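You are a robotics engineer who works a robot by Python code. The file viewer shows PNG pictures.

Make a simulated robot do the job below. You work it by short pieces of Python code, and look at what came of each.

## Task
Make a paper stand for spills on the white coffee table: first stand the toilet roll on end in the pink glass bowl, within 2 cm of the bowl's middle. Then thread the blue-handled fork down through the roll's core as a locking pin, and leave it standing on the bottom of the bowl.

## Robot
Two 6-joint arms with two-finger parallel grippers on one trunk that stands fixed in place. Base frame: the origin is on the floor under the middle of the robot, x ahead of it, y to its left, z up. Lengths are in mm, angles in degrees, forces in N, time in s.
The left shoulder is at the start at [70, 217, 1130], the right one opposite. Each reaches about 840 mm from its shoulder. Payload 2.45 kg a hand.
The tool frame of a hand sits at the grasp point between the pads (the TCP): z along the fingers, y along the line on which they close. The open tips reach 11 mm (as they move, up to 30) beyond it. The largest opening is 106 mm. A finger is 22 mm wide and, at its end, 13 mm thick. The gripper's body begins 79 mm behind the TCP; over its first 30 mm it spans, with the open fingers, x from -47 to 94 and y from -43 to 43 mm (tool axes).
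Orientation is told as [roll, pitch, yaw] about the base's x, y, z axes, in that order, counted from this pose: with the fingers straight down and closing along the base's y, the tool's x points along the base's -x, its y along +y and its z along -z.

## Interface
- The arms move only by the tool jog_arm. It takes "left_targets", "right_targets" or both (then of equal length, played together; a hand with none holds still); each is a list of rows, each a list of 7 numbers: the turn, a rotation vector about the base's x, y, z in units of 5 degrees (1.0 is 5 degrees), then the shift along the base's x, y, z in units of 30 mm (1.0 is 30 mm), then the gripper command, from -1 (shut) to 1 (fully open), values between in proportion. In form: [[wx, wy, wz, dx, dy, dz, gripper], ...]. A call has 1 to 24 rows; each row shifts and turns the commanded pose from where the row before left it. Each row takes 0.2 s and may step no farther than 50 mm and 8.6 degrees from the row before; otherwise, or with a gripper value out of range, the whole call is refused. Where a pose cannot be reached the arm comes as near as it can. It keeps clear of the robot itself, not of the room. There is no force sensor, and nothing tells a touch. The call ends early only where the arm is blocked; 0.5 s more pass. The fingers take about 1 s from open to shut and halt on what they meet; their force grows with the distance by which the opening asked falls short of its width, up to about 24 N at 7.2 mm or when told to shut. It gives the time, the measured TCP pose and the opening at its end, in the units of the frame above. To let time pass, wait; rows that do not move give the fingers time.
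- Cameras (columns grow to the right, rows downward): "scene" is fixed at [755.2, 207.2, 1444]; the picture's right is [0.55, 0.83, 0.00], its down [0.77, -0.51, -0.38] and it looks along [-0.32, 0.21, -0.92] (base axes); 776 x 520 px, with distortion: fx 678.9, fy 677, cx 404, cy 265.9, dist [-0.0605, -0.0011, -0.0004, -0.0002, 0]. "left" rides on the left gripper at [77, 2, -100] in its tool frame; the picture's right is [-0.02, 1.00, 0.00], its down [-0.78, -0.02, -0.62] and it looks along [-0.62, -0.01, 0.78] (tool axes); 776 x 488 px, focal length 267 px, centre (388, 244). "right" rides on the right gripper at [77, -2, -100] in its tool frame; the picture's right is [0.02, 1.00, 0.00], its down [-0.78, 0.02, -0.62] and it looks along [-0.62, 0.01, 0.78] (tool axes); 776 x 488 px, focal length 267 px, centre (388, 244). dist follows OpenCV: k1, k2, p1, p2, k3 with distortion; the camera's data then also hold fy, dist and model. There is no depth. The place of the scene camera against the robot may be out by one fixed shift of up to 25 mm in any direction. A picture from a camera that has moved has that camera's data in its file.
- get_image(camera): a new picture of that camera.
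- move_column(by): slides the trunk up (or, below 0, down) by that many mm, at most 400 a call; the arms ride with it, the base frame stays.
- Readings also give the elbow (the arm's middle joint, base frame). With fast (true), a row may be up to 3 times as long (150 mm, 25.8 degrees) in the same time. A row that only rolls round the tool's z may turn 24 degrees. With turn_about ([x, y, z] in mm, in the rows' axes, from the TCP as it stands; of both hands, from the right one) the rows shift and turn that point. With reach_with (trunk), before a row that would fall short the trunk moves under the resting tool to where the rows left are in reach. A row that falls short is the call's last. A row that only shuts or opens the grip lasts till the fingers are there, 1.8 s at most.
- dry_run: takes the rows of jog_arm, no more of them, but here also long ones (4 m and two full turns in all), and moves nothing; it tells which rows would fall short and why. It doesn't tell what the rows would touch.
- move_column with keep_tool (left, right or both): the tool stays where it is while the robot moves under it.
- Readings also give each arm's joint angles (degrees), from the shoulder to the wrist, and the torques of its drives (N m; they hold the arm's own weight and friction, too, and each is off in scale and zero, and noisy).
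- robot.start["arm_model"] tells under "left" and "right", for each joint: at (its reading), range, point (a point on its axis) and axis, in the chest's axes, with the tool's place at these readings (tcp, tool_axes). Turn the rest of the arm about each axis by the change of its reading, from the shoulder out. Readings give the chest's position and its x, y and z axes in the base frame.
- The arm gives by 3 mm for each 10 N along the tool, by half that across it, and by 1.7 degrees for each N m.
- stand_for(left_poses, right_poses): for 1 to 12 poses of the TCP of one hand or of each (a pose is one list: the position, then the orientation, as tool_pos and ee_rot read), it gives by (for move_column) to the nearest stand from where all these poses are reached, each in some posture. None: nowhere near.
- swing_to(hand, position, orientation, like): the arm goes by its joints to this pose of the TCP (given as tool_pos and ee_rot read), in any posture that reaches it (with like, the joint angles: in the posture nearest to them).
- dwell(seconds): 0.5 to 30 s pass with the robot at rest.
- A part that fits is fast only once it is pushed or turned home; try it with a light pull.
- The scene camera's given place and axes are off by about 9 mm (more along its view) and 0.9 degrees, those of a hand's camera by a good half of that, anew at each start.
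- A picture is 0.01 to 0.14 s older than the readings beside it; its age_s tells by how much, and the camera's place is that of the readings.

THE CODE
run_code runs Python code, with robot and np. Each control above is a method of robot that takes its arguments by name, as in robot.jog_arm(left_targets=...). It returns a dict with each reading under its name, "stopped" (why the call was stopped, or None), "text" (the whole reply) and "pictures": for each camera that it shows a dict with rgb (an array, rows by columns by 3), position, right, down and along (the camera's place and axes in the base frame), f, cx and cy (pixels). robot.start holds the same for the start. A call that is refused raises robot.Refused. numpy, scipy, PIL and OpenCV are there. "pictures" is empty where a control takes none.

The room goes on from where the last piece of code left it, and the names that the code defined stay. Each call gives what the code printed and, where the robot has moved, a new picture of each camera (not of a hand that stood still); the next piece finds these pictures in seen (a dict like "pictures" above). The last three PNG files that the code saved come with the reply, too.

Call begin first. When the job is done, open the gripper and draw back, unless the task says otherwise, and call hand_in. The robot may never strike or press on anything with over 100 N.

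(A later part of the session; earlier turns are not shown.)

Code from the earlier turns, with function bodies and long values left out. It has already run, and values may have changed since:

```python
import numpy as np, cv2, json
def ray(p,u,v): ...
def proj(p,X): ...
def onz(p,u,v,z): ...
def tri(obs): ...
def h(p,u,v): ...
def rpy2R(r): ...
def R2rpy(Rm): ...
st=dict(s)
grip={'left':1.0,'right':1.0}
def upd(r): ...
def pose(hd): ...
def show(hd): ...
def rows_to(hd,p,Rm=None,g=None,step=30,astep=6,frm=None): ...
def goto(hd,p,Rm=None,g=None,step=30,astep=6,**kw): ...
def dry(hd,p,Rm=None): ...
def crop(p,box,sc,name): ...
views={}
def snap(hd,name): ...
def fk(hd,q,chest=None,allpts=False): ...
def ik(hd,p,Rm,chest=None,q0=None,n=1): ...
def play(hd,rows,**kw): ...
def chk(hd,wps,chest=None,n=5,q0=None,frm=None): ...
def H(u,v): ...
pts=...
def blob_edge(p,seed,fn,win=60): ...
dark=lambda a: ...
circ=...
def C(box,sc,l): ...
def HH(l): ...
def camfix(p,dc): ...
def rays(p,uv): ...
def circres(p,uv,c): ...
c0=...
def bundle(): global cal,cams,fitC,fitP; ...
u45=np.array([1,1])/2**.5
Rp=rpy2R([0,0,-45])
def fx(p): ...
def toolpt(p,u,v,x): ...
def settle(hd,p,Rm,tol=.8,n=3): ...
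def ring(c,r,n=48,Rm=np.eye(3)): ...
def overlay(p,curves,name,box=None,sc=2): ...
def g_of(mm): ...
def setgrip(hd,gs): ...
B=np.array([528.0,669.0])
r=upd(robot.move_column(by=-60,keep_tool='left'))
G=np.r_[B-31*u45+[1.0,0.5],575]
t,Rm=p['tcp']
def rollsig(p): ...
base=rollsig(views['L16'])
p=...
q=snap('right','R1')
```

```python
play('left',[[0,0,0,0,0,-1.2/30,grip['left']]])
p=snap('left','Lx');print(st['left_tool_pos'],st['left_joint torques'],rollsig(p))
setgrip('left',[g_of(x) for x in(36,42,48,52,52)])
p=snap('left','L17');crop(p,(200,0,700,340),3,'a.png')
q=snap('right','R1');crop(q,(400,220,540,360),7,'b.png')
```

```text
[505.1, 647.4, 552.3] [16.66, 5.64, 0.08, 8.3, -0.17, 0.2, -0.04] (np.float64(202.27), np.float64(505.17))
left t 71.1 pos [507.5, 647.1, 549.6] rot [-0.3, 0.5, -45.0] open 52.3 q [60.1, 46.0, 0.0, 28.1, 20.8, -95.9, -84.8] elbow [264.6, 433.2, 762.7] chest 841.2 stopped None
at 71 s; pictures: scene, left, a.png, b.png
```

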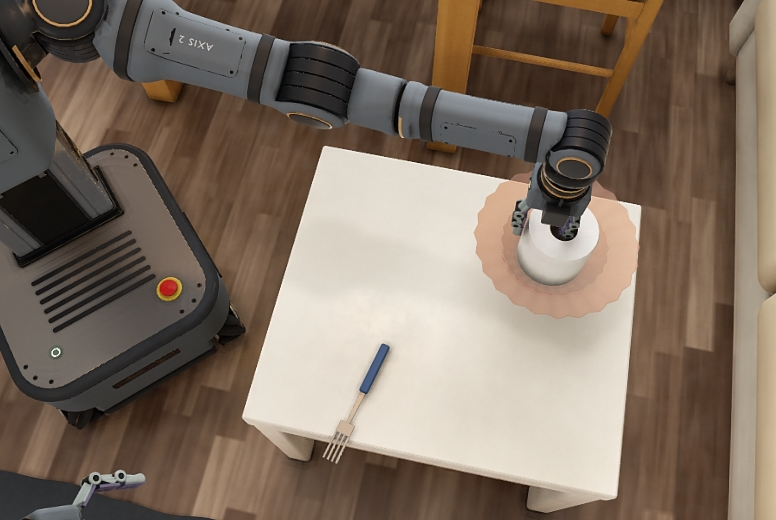

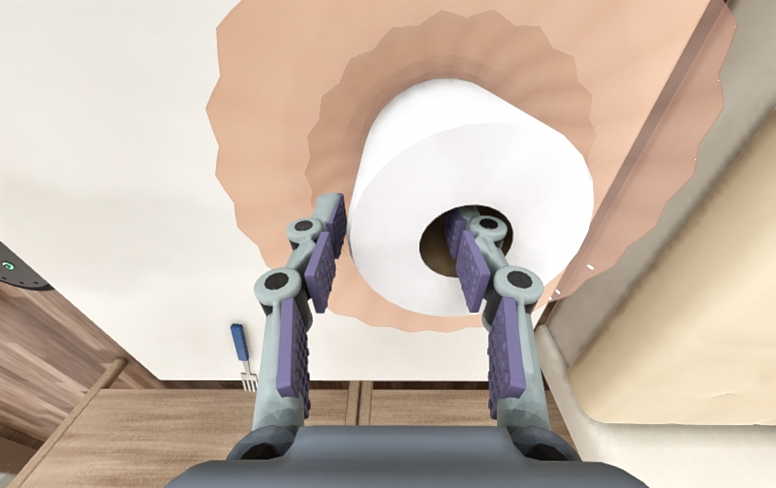

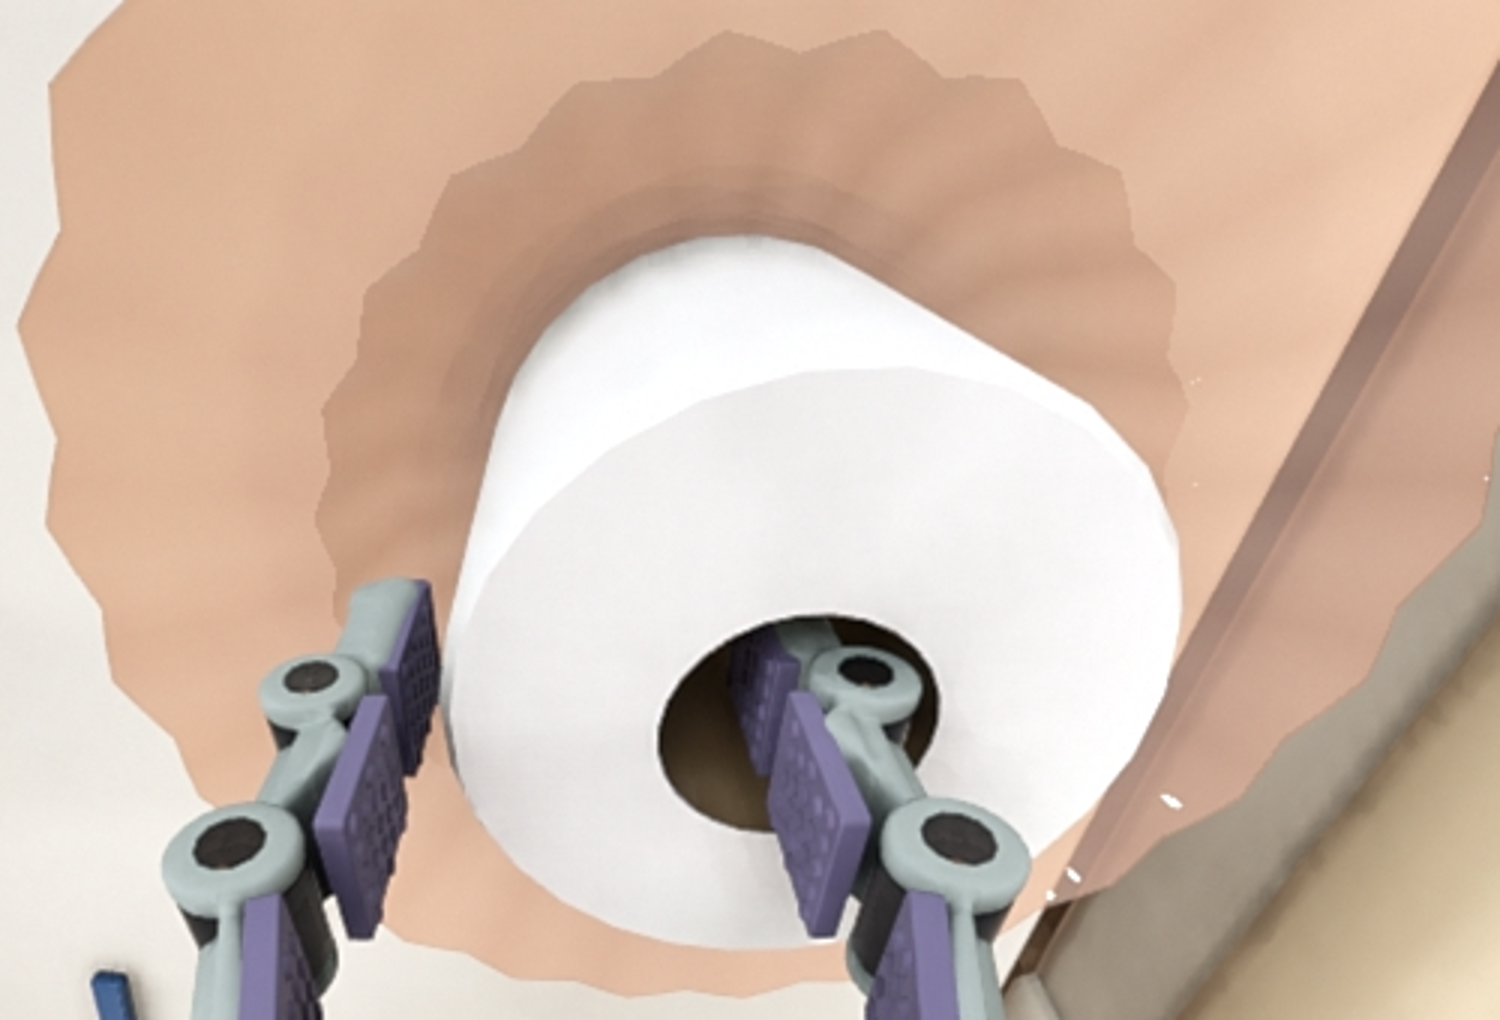

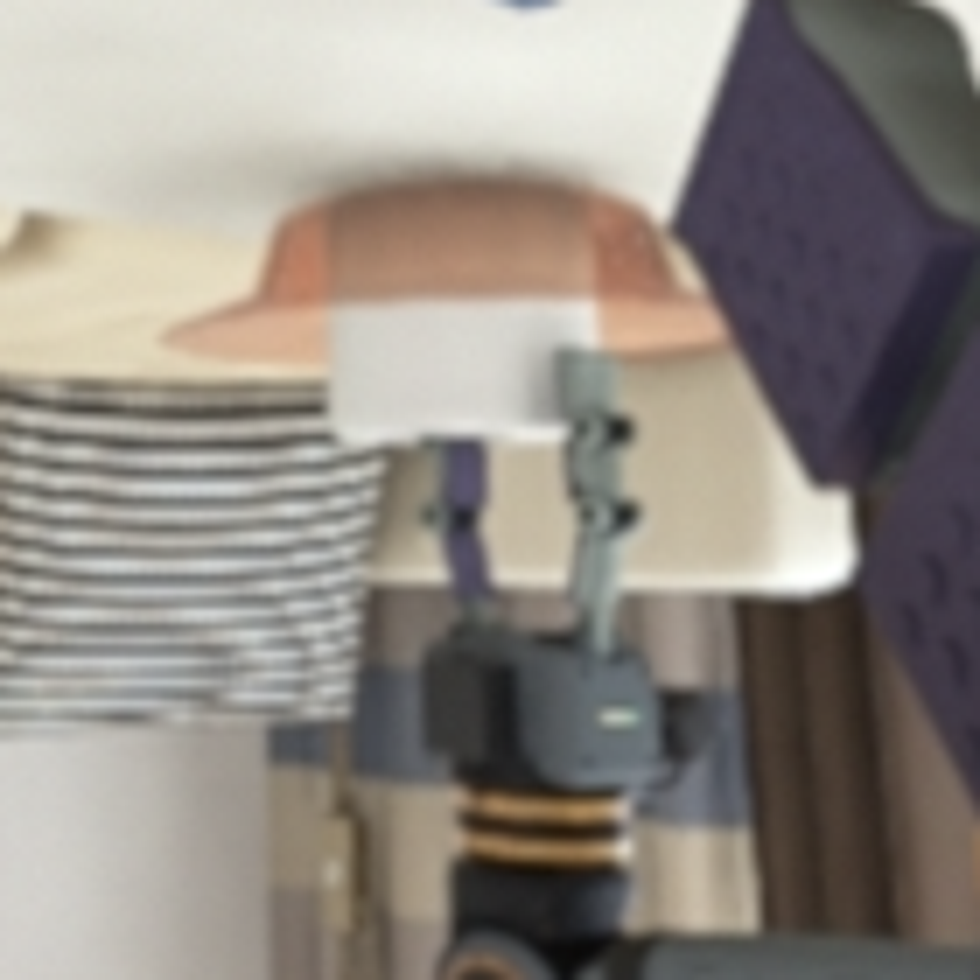

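```python
t,_=pose('left')
goto('left',[t[0]-1,t[1]-1,595],Rp,step=6)
goto('left',[t[0]-1,t[1]-1,630],Rp,step=15)
setgrip('left',[0.5,1])
p=snap('left','L18');crop(p,(200,0,700,340),3,'a.png')
r=upd(robot.move_column(by=90));show('left')
p=snap('left','L19');crop(p,(200,0,700,340),3,'b.png')
```

```text
left t 73.6 pos [506.7, 646.7, 594.1] rot [0.2, -0.3, -45.1] open 52.3 q [60.5, 47.7, 0.0, 34.8, 22.3, -102.5, -83.6] elbow [258.0, 437.7, 769.2] chest 841.2 stopped None
left t 74.6 pos [507.9, 647.1, 632.6] rot [0.0, 0.1, -45.0] open 52.3 q [66.5, 47.3, 0.0, 33.7, 17.8, -106.2, -84.8] elbow [268.8, 436.1, 786.6] chest 841.2 stopped None
left t 75.7 pos [508.9, 647.7, 632.8] rot [-0.1, 0.1, -45.0] open 106.1 q [67.5, 47.1, 0.0, 32.4, 16.9, -105.9, -85.2] elbow [266.8, 435.2, 789.8] chest 841.2 stopped None
left t 77.4 pos [508.8, 647.0, 721.5] rot [-0.2, 0.1, -45.1] open 106.1 q [67.1, 47.2, 0.0, 33.0, 17.3, -106.3, -85.0] elbow [269.2, 432.8, 879.8] chest 929.0 stopped None
at 77 s; pictures: scene, right, left, a.png, b.png
```

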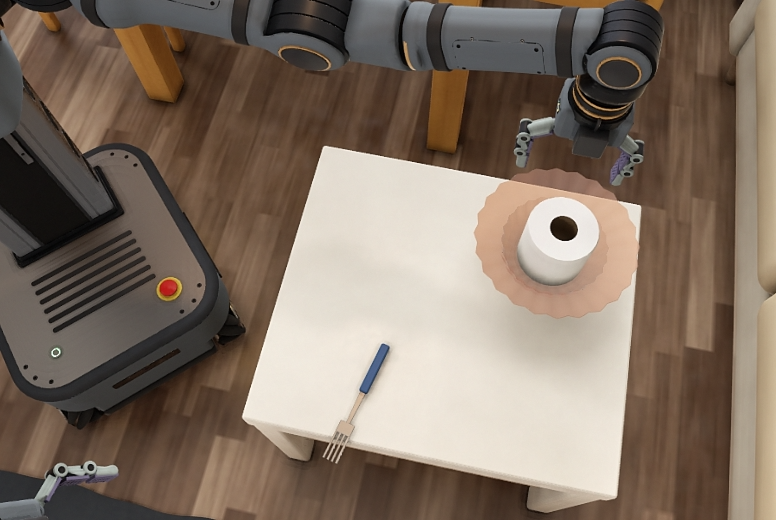

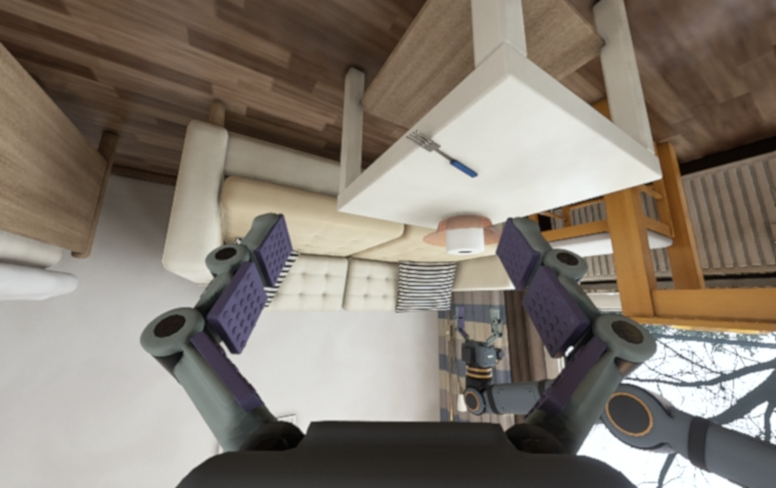

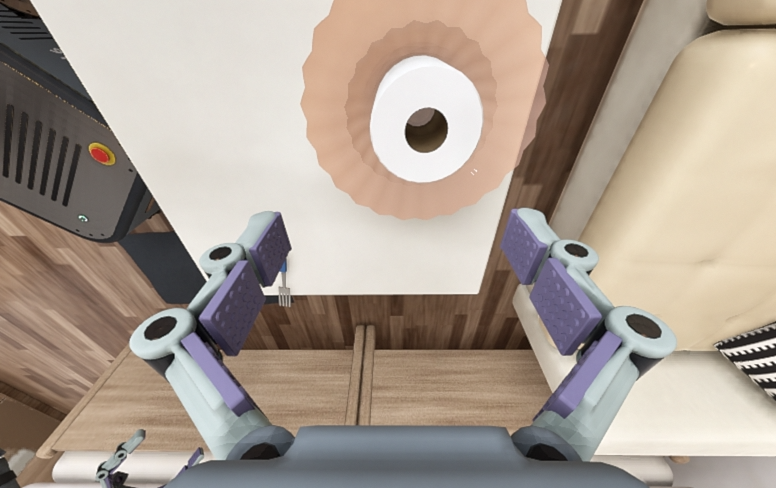

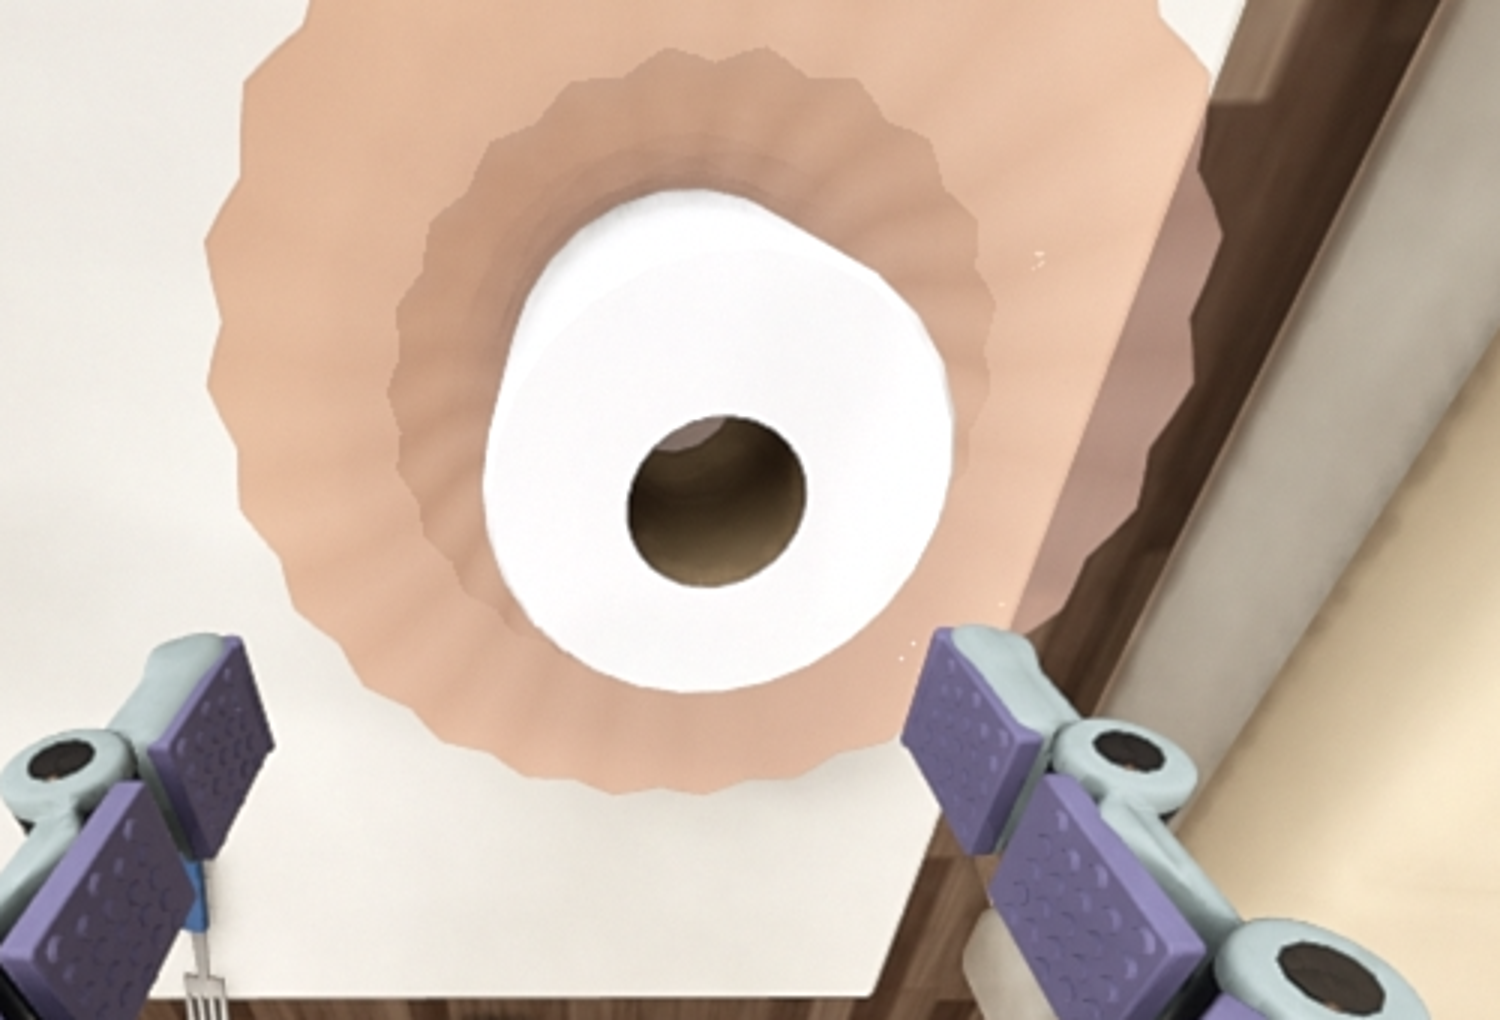

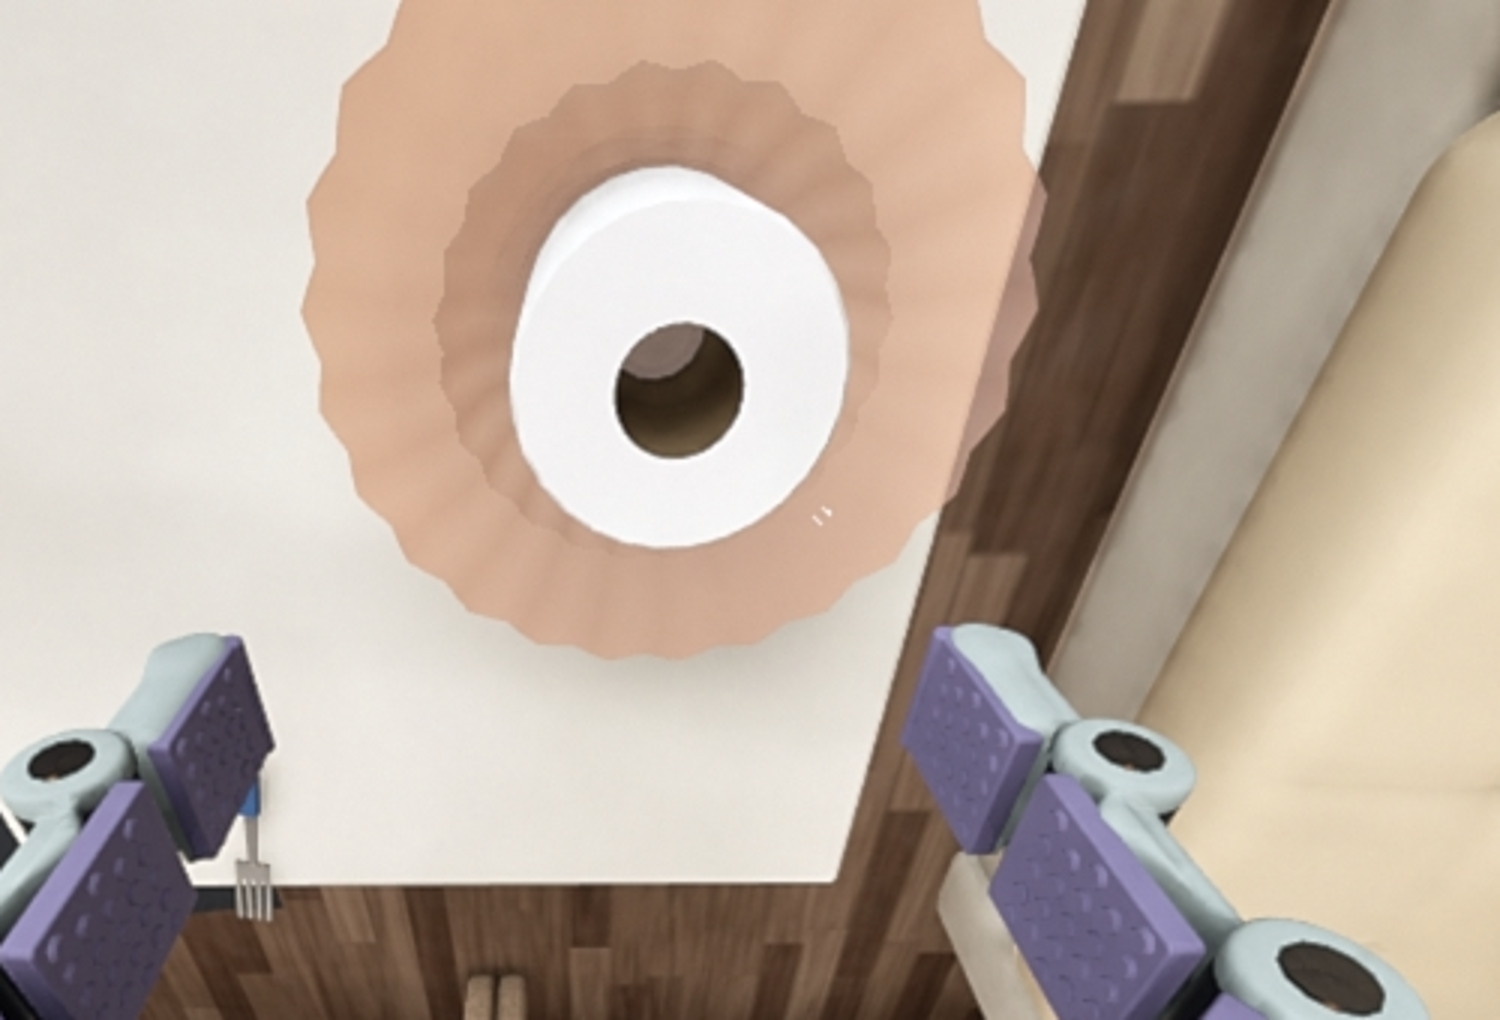

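```python
sp=snap.__globals__['robot'].get_image(camera='scene')['pictures']['scene'];sp['hand']='scene';views['S2']=sp
dark2=lambda a:a.mean(2)<170
circ['hole2']={'L18':blob_edge(views['L18'],(439,170),dark2,50),'L19':blob_edge(views['L19'],(427,135),dark2,40),'S2':blob_edge(sp,(564,228),dark,30)}
c0['hole2']=[528,669,555,20]
circ['step']['L18']=C((200,0),3,[(671,46),(768,46),(572,83),(859,79),(490,143),(931,141),(429,222),(977,218),(396,307),(995,303),(387,391)])
circ['rim']['L18']=C((200,0),3,[(244,82),(204,243),(206,386),(238,509),(294,609),(364,688),(444,742),(527,777),(612,794),(704,795),(797,778),(1212,79),(1223,235),(1194,380),(1139,503)])
circ['rim']['L19']=C((200,0),3,[(342,87),(306,204),(300,313),(318,411),(356,496),(408,563),(470,612),(608,659),(680,659),(830,611),(1025,77),(1047,194),(1039,302),(1005,408)])
pts['FR']['L18']=tuple(C((200,0),3,[(872,997)])[0]);pts['FR']['L19']=tuple(C((200,0),3,[(835,881)])[0]);pts['tip']['L19']=tuple(C((200,0),3,[(255,919)])[0])
bundle()
```

```text
rms 0.48622594037473554 2.498223926171883
left [-2.09 -0.53  2.64 -0.09 -0.16 -0.53]
right [-2.03  0.88 -0.46 -0.14 -0.21 -0.04]
scene [18.26 -1.2   1.37  0.52  0.55 -0.53]
NL [153.18 471.58 450.65]
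NR [488.41 136.24 450.84]
FR [875.91 523.16 450.92]
FL [539.44 858.86 450.66]
he [512.42 369.81 456.77]
hs [555.03 302.86 456.17]
tip [612.71 212.05 454.22]
estop [145.68 115.57 255.49]
hole [305.98 429.24 549.88  20.57]
bb [528.67 669.07 451.87  50.68]
rim [528.52 669.04 513.72 127.11]
step [528.41 669.27 497.85  83.46]
roll [305.98 429.1  549.99  51.95]
rollb [305.42 428.01 451.64  51.71]
hole2 [529.72 669.98 551.91  20.52]
at 77 s; pictures: none, as the robot has not moved
```

```python
he=np.array([512.0,370.2,455]);tp=np.array([612.5,212.6,455]);fd=(tp-he)/np.linalg.norm(tp-he);fyaw=np.degrees(np.arctan2(fd[1],fd[0]));print(fd,fyaw,np.linalg.norm(tp-he))
for ch in(900,1000):
  for al in(0,20):
    print('pickB',ch,al,[x.round() for x in ik('left',he+fd*30+[0,0,24],rpy2R([0,-al,fyaw]),ch,n=10)])
    for hd_ in(45,70,20):
        print('  insB',hd_,[x.round() for x in ik('left',np.r_[B-22*np.array([np.cos(np.radians(hd_)),np.sin(np.radians(hd_))]),670],rpy2R([0,90-al,hd_-180]),ch,n=10)])
```

```text
[ 0.5 -0.8  0. ] -57.474735141855724 186.91712067116805
pickB 900 0 [array([  23.,   19.,    0.,   79.,   18., -103.,  -61.])]
  insB 45 [array([-22.,  70.,   0.,  94., -39., -52., -64.]), array([-22.,  70.,   0.,  94., 141.,  52., 116.])]
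  insB 70 [array([  6.,  40.,   0.,  86., -49., -67., -93.])]
  insB 20 []
pickB 900 20 [array([ 15.,  31.,   0.,  82.,  47., -89., -61.])]
  insB 45 []
  insB 70 [array([   9.,   49.,    0.,   91.,  -17.,  -76., -106.]), array([-53., 131.,   0.,  91.,  37., -63., -39.])]
  insB 20 []
pickB 1000 0 [array([ 24.,  16.,   0.,  61.,  14., -86., -65.])]
  insB 45 [array([ -9.,  45.,   0.,  77., -66., -39., -61.]), array([ -9.,  45.,   0.,  77., 114.,  39., 119.])]
  insB 70 [array([ 10.,  30.,   0.,  67., -66., -59., -78.])]
  insB 20 [array([ -16.,   56.,    0.,   68., -118.,  -28.,    2.])]
pickB 1000 20 [array([ 17.,  24.,   0.,  64.,  42., -76., -71.])]
  insB 45 [array([-14.,  59.,   0.,  87., -17., -41., -89.]), array([-14.,  59.,   0.,  87., 162.,  41.,  91.])]
  insB 70 [array([  8.,  38.,   0.,  79., -31., -65., -99.])]
  insB 20 [array([-30.,  76.,   0.,  79., -68., -14., -26.]), array([-30.,  76.,   0.,  79., 112.,  14., 154.])]
at 77 s; pictures: none, as the robot has not moved
```

```python
HC=np.array([529.7,670.0])
r=upd(robot.move_column(by=70));show('left')
Rf=rpy2R([0,-15,fyaw])
gp=he+fd*33
tz=Rf[:,2]
above=gp-tz*19+[0,0,90]
chk('left',[([500,560,720],rpy2R([0,0,-50])),([515,430,620],Rf),(above,Rf),(gp-tz*19,Rf)])
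```

```text
left t 78.9 pos [509.0, 647.1, 792.4] rot [-0.2, 0.1, -45.1] open 106.1 q [67.2, 47.2, 0.0, 32.8, 17.1, -106.1, -85.1] elbow [269.3, 435.1, 946.8] chest 999.4 stopped None
[500. 560. 720.] [  0.   0. -50.] q [  35.   49.    0.   66.   40. -108.  -69.] err 0.0 margin 6 elbow [209. 442. 857.]
[515. 430. 620.] [  0.  -15.  -57.5] q [ 18.  42.   0.  79.  54. -93. -63.] err 0.0 margin 9 elbow [168. 416. 798.]
[527.1 346.5 563.4] [  0.  -15.  -57.5] q [ 17.  28.   0.  80.  40. -91. -61.] err 0.0 margin 22 elbow [176. 355. 755.]
[527.1 346.5 473.4] [  0.  -15.  -57.5] q [ 18.  22.   0.  64.  35. -78. -70.] err 0.0 margin 27 elbow [186. 330. 747.]
at 79 s; pictures: scene, right, left
```

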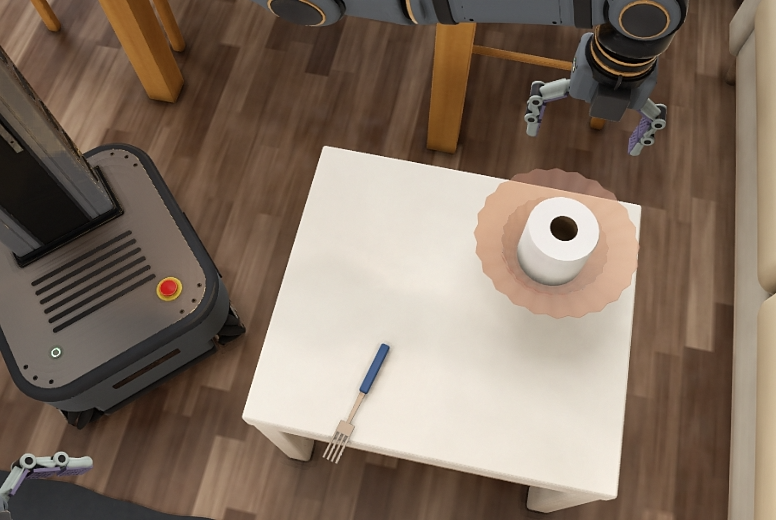

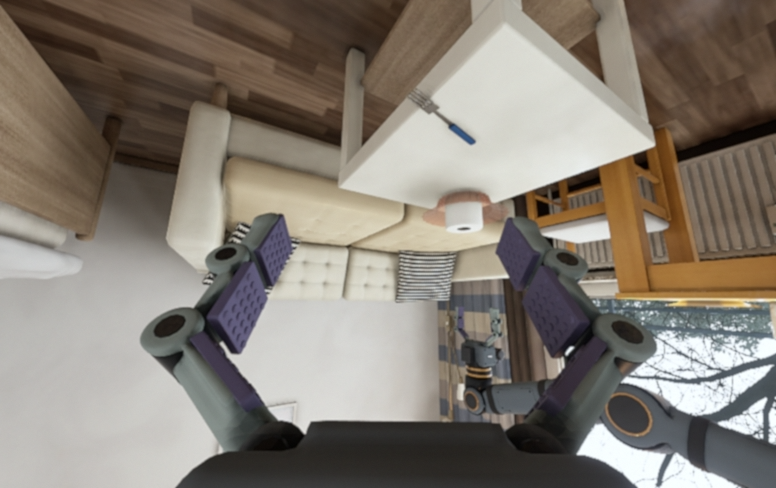

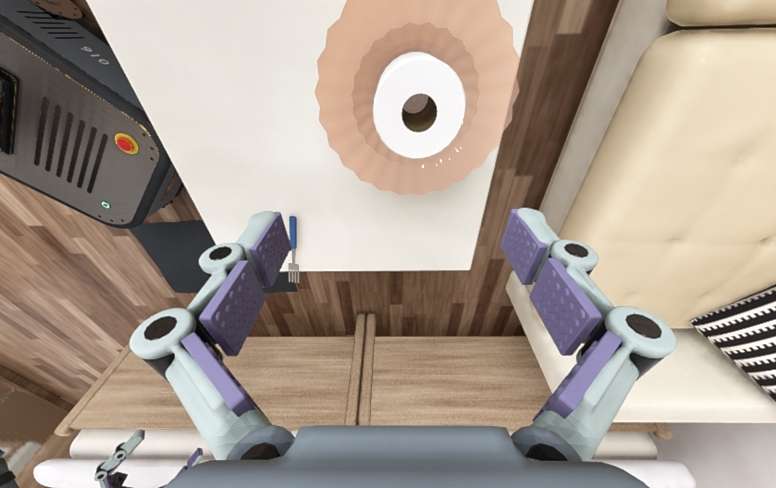

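```python
goto('left',[505,560,700],rpy2R([0,0,-50]),step=25)
goto('left',[515,430,620],Rf,step=25)
p=snap('left','F0')
goto('left',above,Rf,g=g_of(45),step=20)
p=snap('left','F1');crop(p,(290,80,490,330),5,'a.png')
t,_=pose('left')
side=np.array([-fd[1],fd[0],0])
goto('left',above+side*70+[0,0,-30],Rf,g=1,step=20)
p=snap('left','F2');crop(p,(200,80,400,330),5,'b.png')
```

```text
left t 80.7 pos [502.8, 557.3, 700.1] rot [0.0, -0.1, -49.7] open 106.1 q [34.4, 47.6, 0.0, 65.2, 39.5, -106.0, -68.6] elbow [206.8, 436.0, 851.0] chest 999.4 stopped None
left t 83.3 pos [515.5, 431.7, 619.9] rot [0.3, -14.9, -58.0] open 106.1 q [18.1, 42.1, 0.0, 79.0, 53.7, -93.0, -63.8] elbow [168.6, 417.5, 798.3] chest 999.4 stopped None
left t 85.0 pos [526.0, 345.7, 565.2] rot [0.1, -14.9, -57.4] open 44.3 q [16.3, 27.7, 0.0, 81.2, 39.8, -90.9, -60.5] elbow [173.1, 352.9, 755.1] chest 998.6 stopped None
left t 86.3 pos [585.2, 386.5, 531.7] rot [-0.3, -15.5, -57.4] open 105.9 q [34.6, 24.2, 0.0, 48.7, 34.8, -81.8, -74.7] elbow [245.6, 340.5, 794.9] chest 998.6 stopped None
at 86 s; pictures: scene, left, a.png, b.png
```

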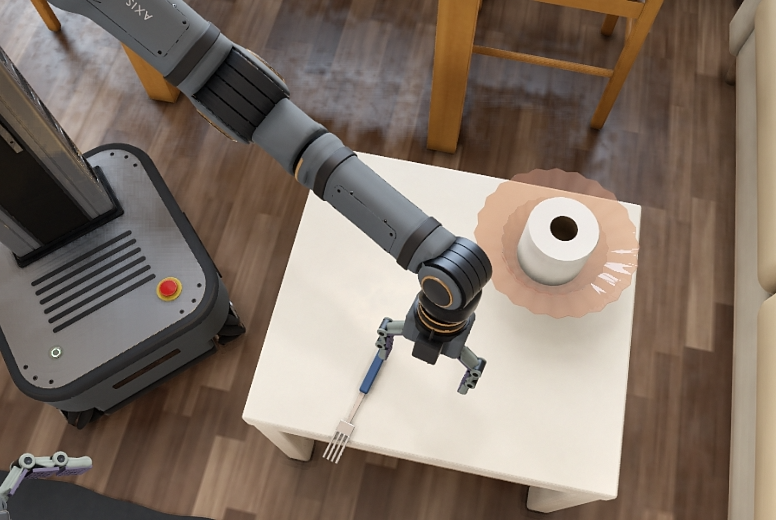

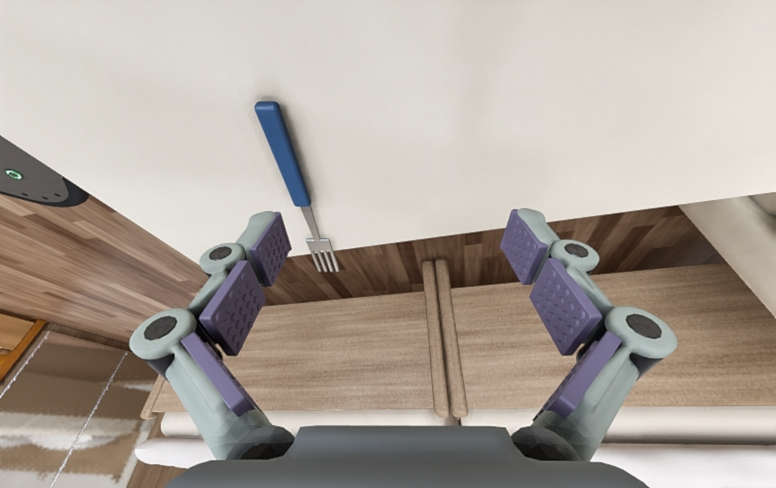

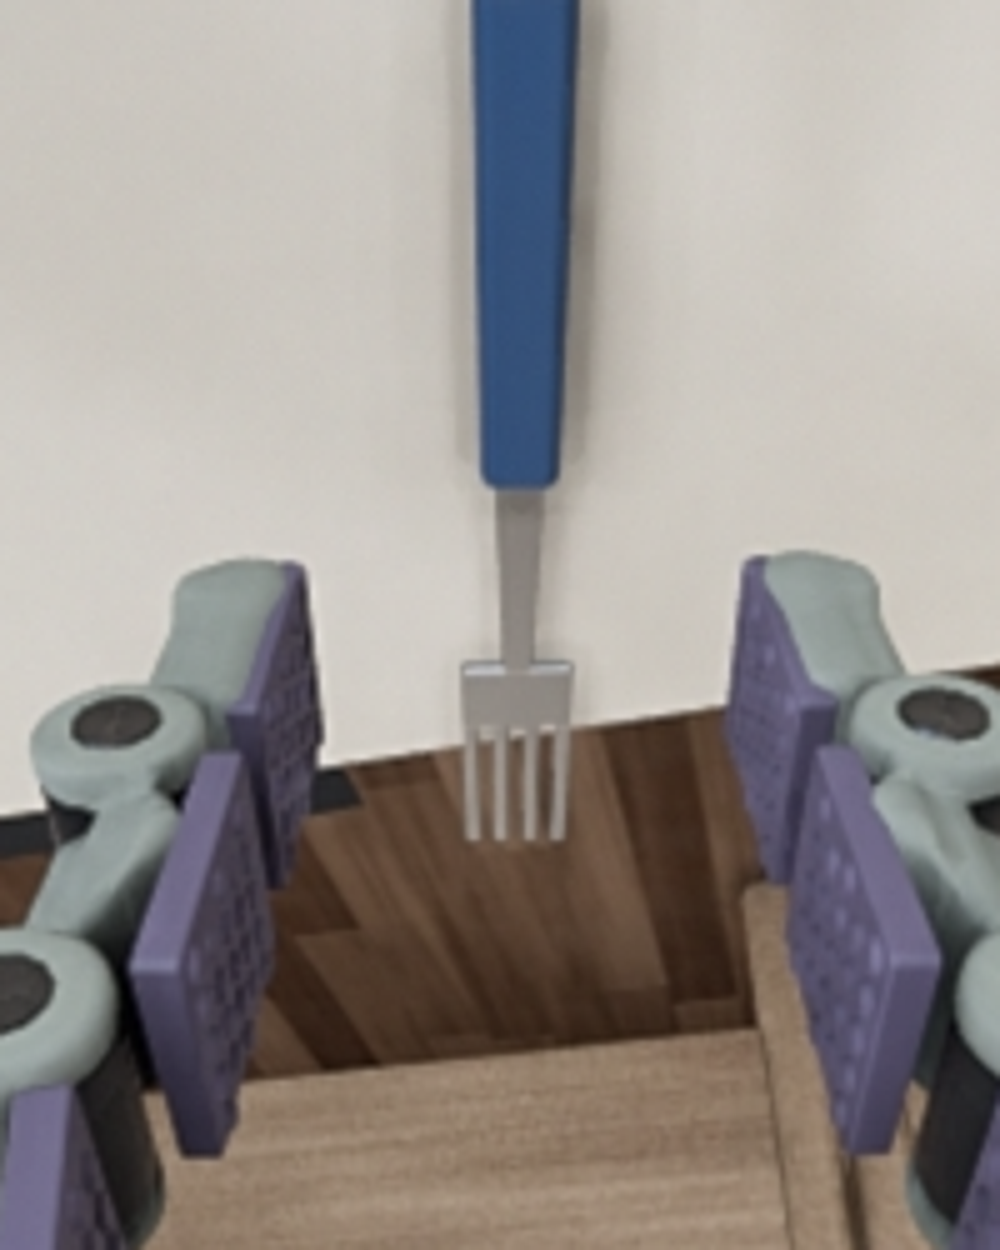

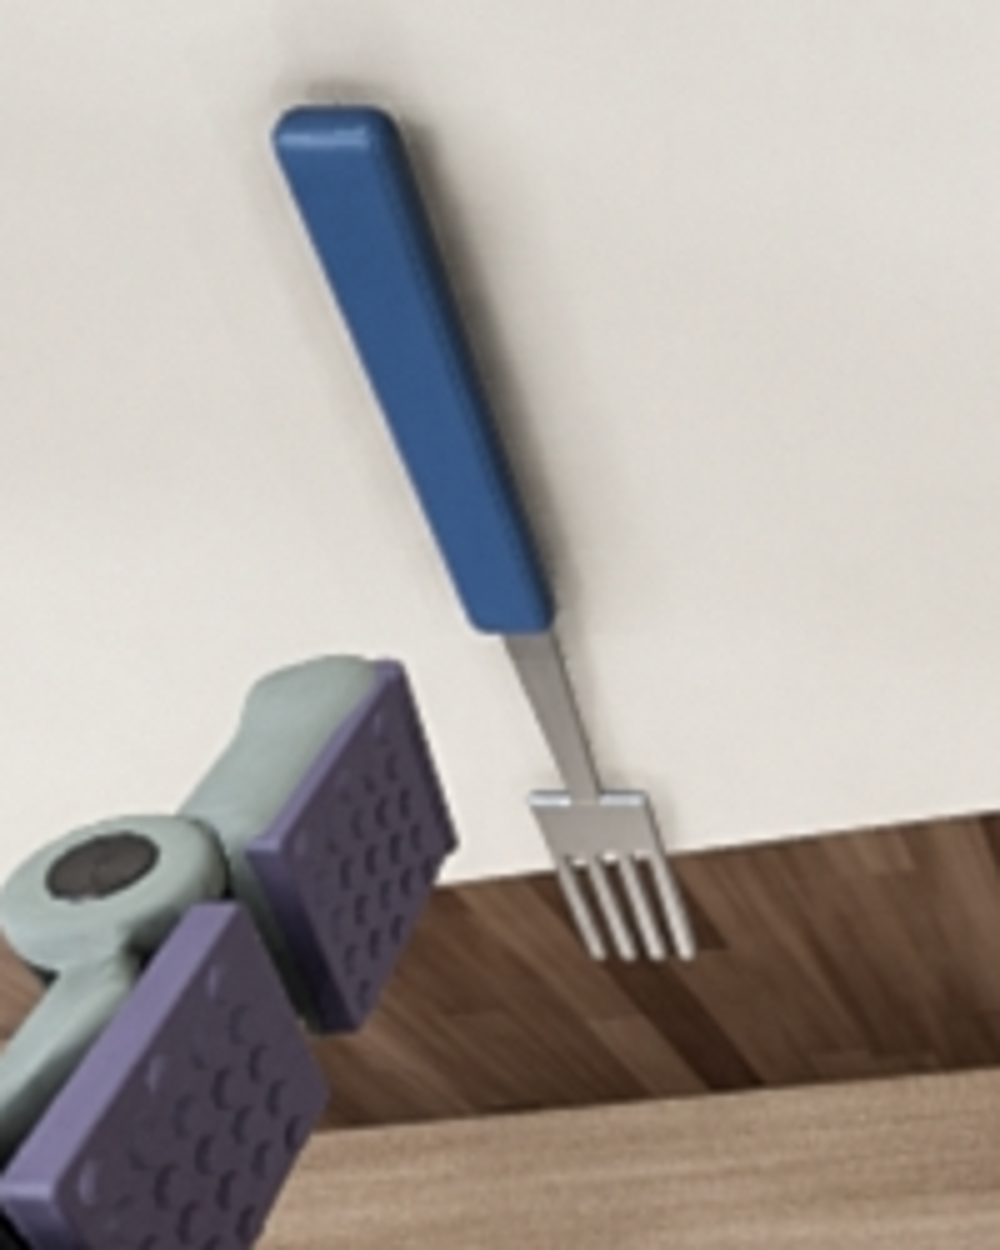

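```python
F1,F2=fx(views['F1']),fx(views['F2'])
def c1(u,v): return C((290,80),5,[(u,v)])[0]
def c2(u,v): return C((200,80),5,[(u,v)])[0]
for n,a,b in(('hs top',(520,489),(505,633)),('head back',(517,672),(588,804)),('tips',(515,840),(641,961)),('headL',(460,672),(530,802)),('headR',(576,672),(646,802)),('tipL',(465,840),(590,961)),('tipR',(567,840),(697,961))):
    X,e=tri([(F1,*c1(*a)),(F2,*c2(*b))]);print(n,X,e,'along',(X-he)@fd,'side',(X-he)@side)
for uv in((478,300),(567,300)): X=onz(F1,*c1(*uv),456);print(X,(X-he)@side)
for uv,z in(((325,137),458),((340,106),451),((272,135),458),((400,125),451)): X=onz(F2,*c2(*uv),z);print(X,(X-he)@fd,(X-he)@side)
goto('left',gp-tz*19+[0,0,45],Rf,g=g_of(14),step=15)
p=snap('left','F3');crop(p,(320,130,470,330),6,'a.png')
```

```text
hs top [553.3 306.1 461.7] [0.4 0.4] along 76.25820741607716 side 0.30570373852131827
head back [580.9 262.  455.2] [0. 0.] along 128.27152848584612 side -0.07982881555454126
tips [609.8 215.6 457.5] [0. 0.] along 182.93356986609245 side -0.6090930937391205
headL [571.8 254.8 453.9] [0.1 0.1] along 129.45006759843005 side -11.627512023724096
headR [589.8 269.7 456.5] [0.4 0.4] along 126.57436084056033 side 11.545409179024142
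tipL [600.5 208.6 456.9] [0.1 0.1] along 183.78949883324586 side -12.254449462431255
tipR [620.6 221.3 456.9] [0. 0.] along 183.9530645766282 side 11.54512799830629
[531.5 328.7 456. ] -5.8894913447339015
[542.9 335.8 456. ] 7.540517286518625
[513.2 369.2 458. ] 1.4854343586306287 0.48102212934942606
[513. 369. 451.] 1.5028697096419346 0.20532610303897308
[508.2 366.3 458. ] 1.2004902537291142 -5.318906057192537
[519.3 370.5 451. ] 3.7105152244675357 6.3182824316782575
left t 87.7 pos [529.7, 347.0, 518.9] rot [0.2, -14.8, -57.2] open 14.1 q [17.0, 24.7, 0.0, 72.8, 36.8, -84.5, -64.8] elbow [178.1, 338.7, 751.9] chest 998.6 stopped None
at 88 s; pictures: scene, left, a.png
```

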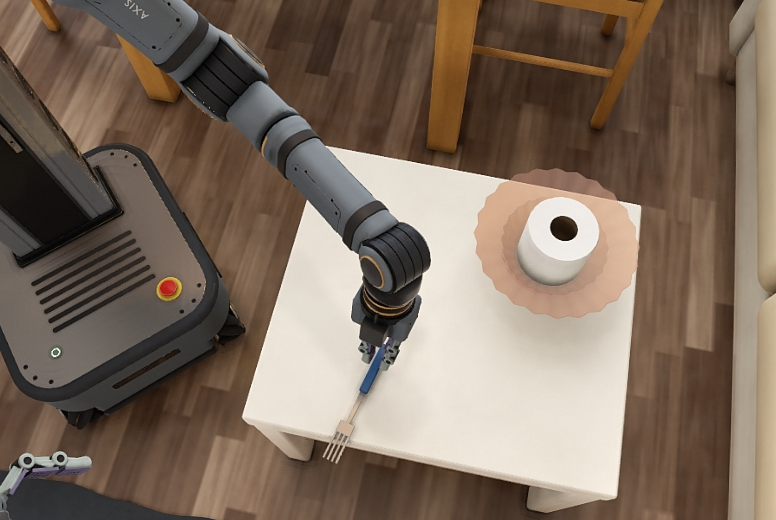

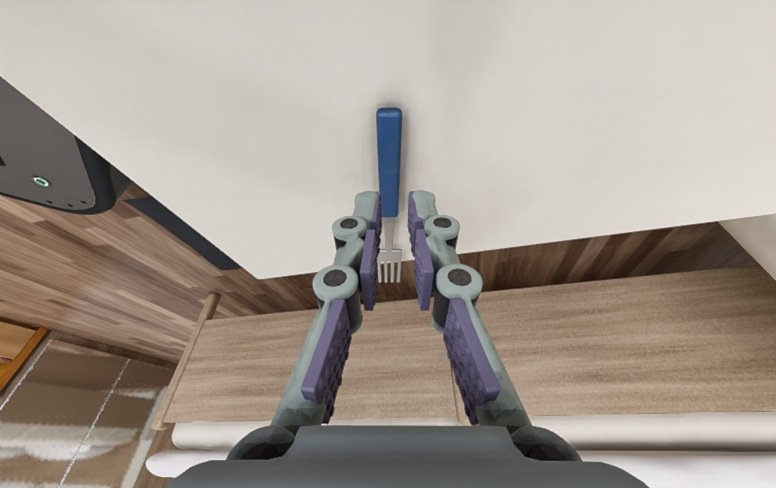

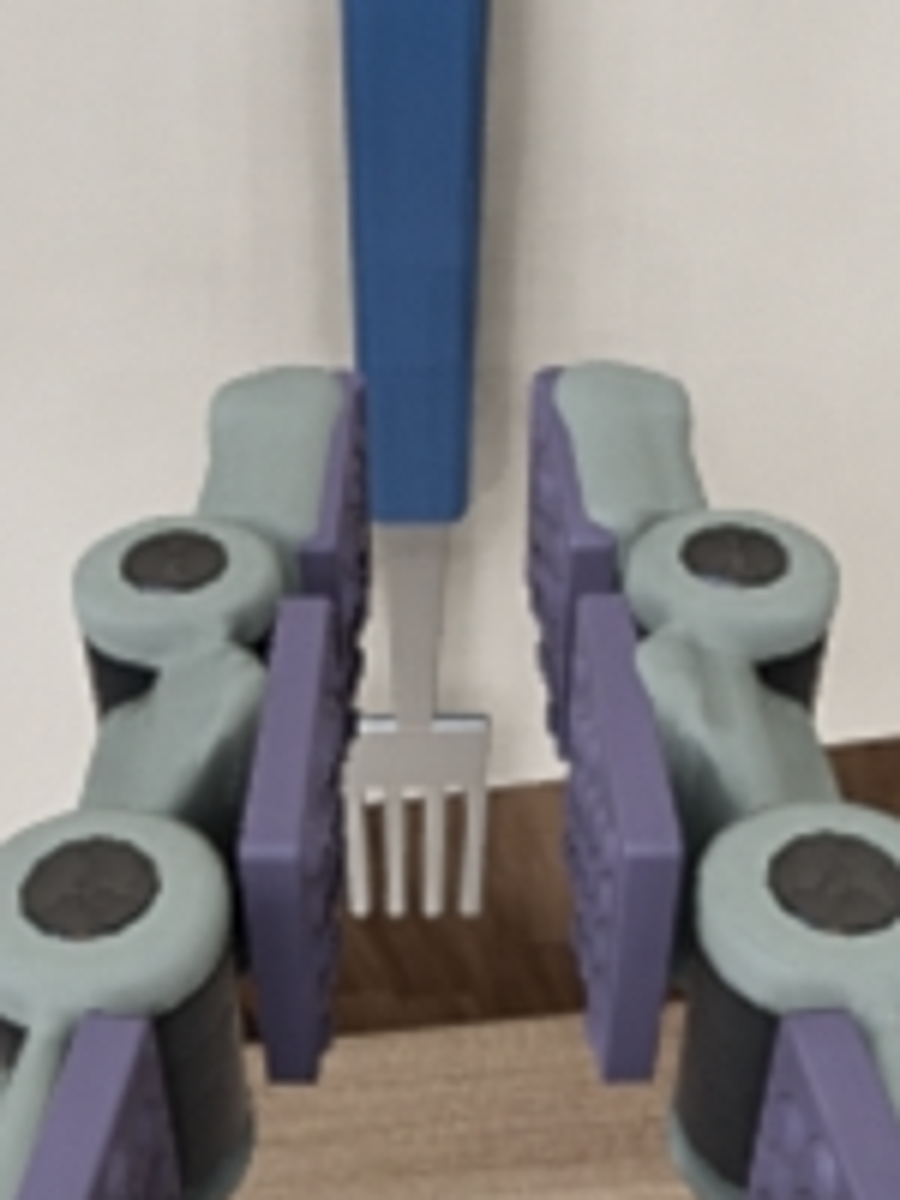

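```python
p=views['F3']
for x in(10,11):
    print(toolpt(p,*C((320,130),6,[(545,368)])[0],x),toolpt(p,*C((320,130),6,[(352,372)])[0],x))
Rf=rpy2R([0,-10,fyaw]);tz=Rf[:,2]
gp=he+fd*36+side*0.3;gp[2]=455.5
def tcp_at(z): return gp-tz*((gp[2]-z)/tz[2])
G=tcp_at(477);print(G)
goto('left',G+[0,0,20],Rf,g=g_of(32),step=8)
settle('left',G+[0,0,20],Rf,tol=1,n=1)
goto('left',G+[0,0,4],Rf,step=4)
p=snap('left','F4');crop(p,(300,110,490,330),6,'a.png')
q=snap('right','R2');crop(q,(400,80,540,220),7,'b.png')
```

```text
[10.   8.5 31. ] [10.  -8.7 30.7]
[11.   8.3 29.1] [11.  -8.6 28.8]
[529.6 343.2 477. ]
left t 88.8 pos [529.8, 342.1, 496.1] rot [0.0, -9.9, -57.6] open 31.9 q [19.1, 20.7, 0.0, 68.5, 28.6, -84.5, -65.6] elbow [190.0, 322.7, 746.4] chest 998.6 stopped None
left t 89.3 pos [529.6, 343.6, 496.6] rot [0.0, -9.9, -57.6] open 31.9 q [19.0, 20.8, 0.0, 68.6, 28.6, -84.5, -65.6] elbow [190.0, 322.7, 746.4] chest 998.6 stopped None
left t 90.3 pos [528.9, 342.4, 481.8] rot [0.0, -9.9, -57.6] open 31.9 q [19.6, 19.9, 0.0, 65.3, 27.9, -82.0, -66.8] elbow [190.5, 320.7, 746.6] chest 998.6 stopped None
at 90 s; pictures: scene, left, a.png, b.png
```

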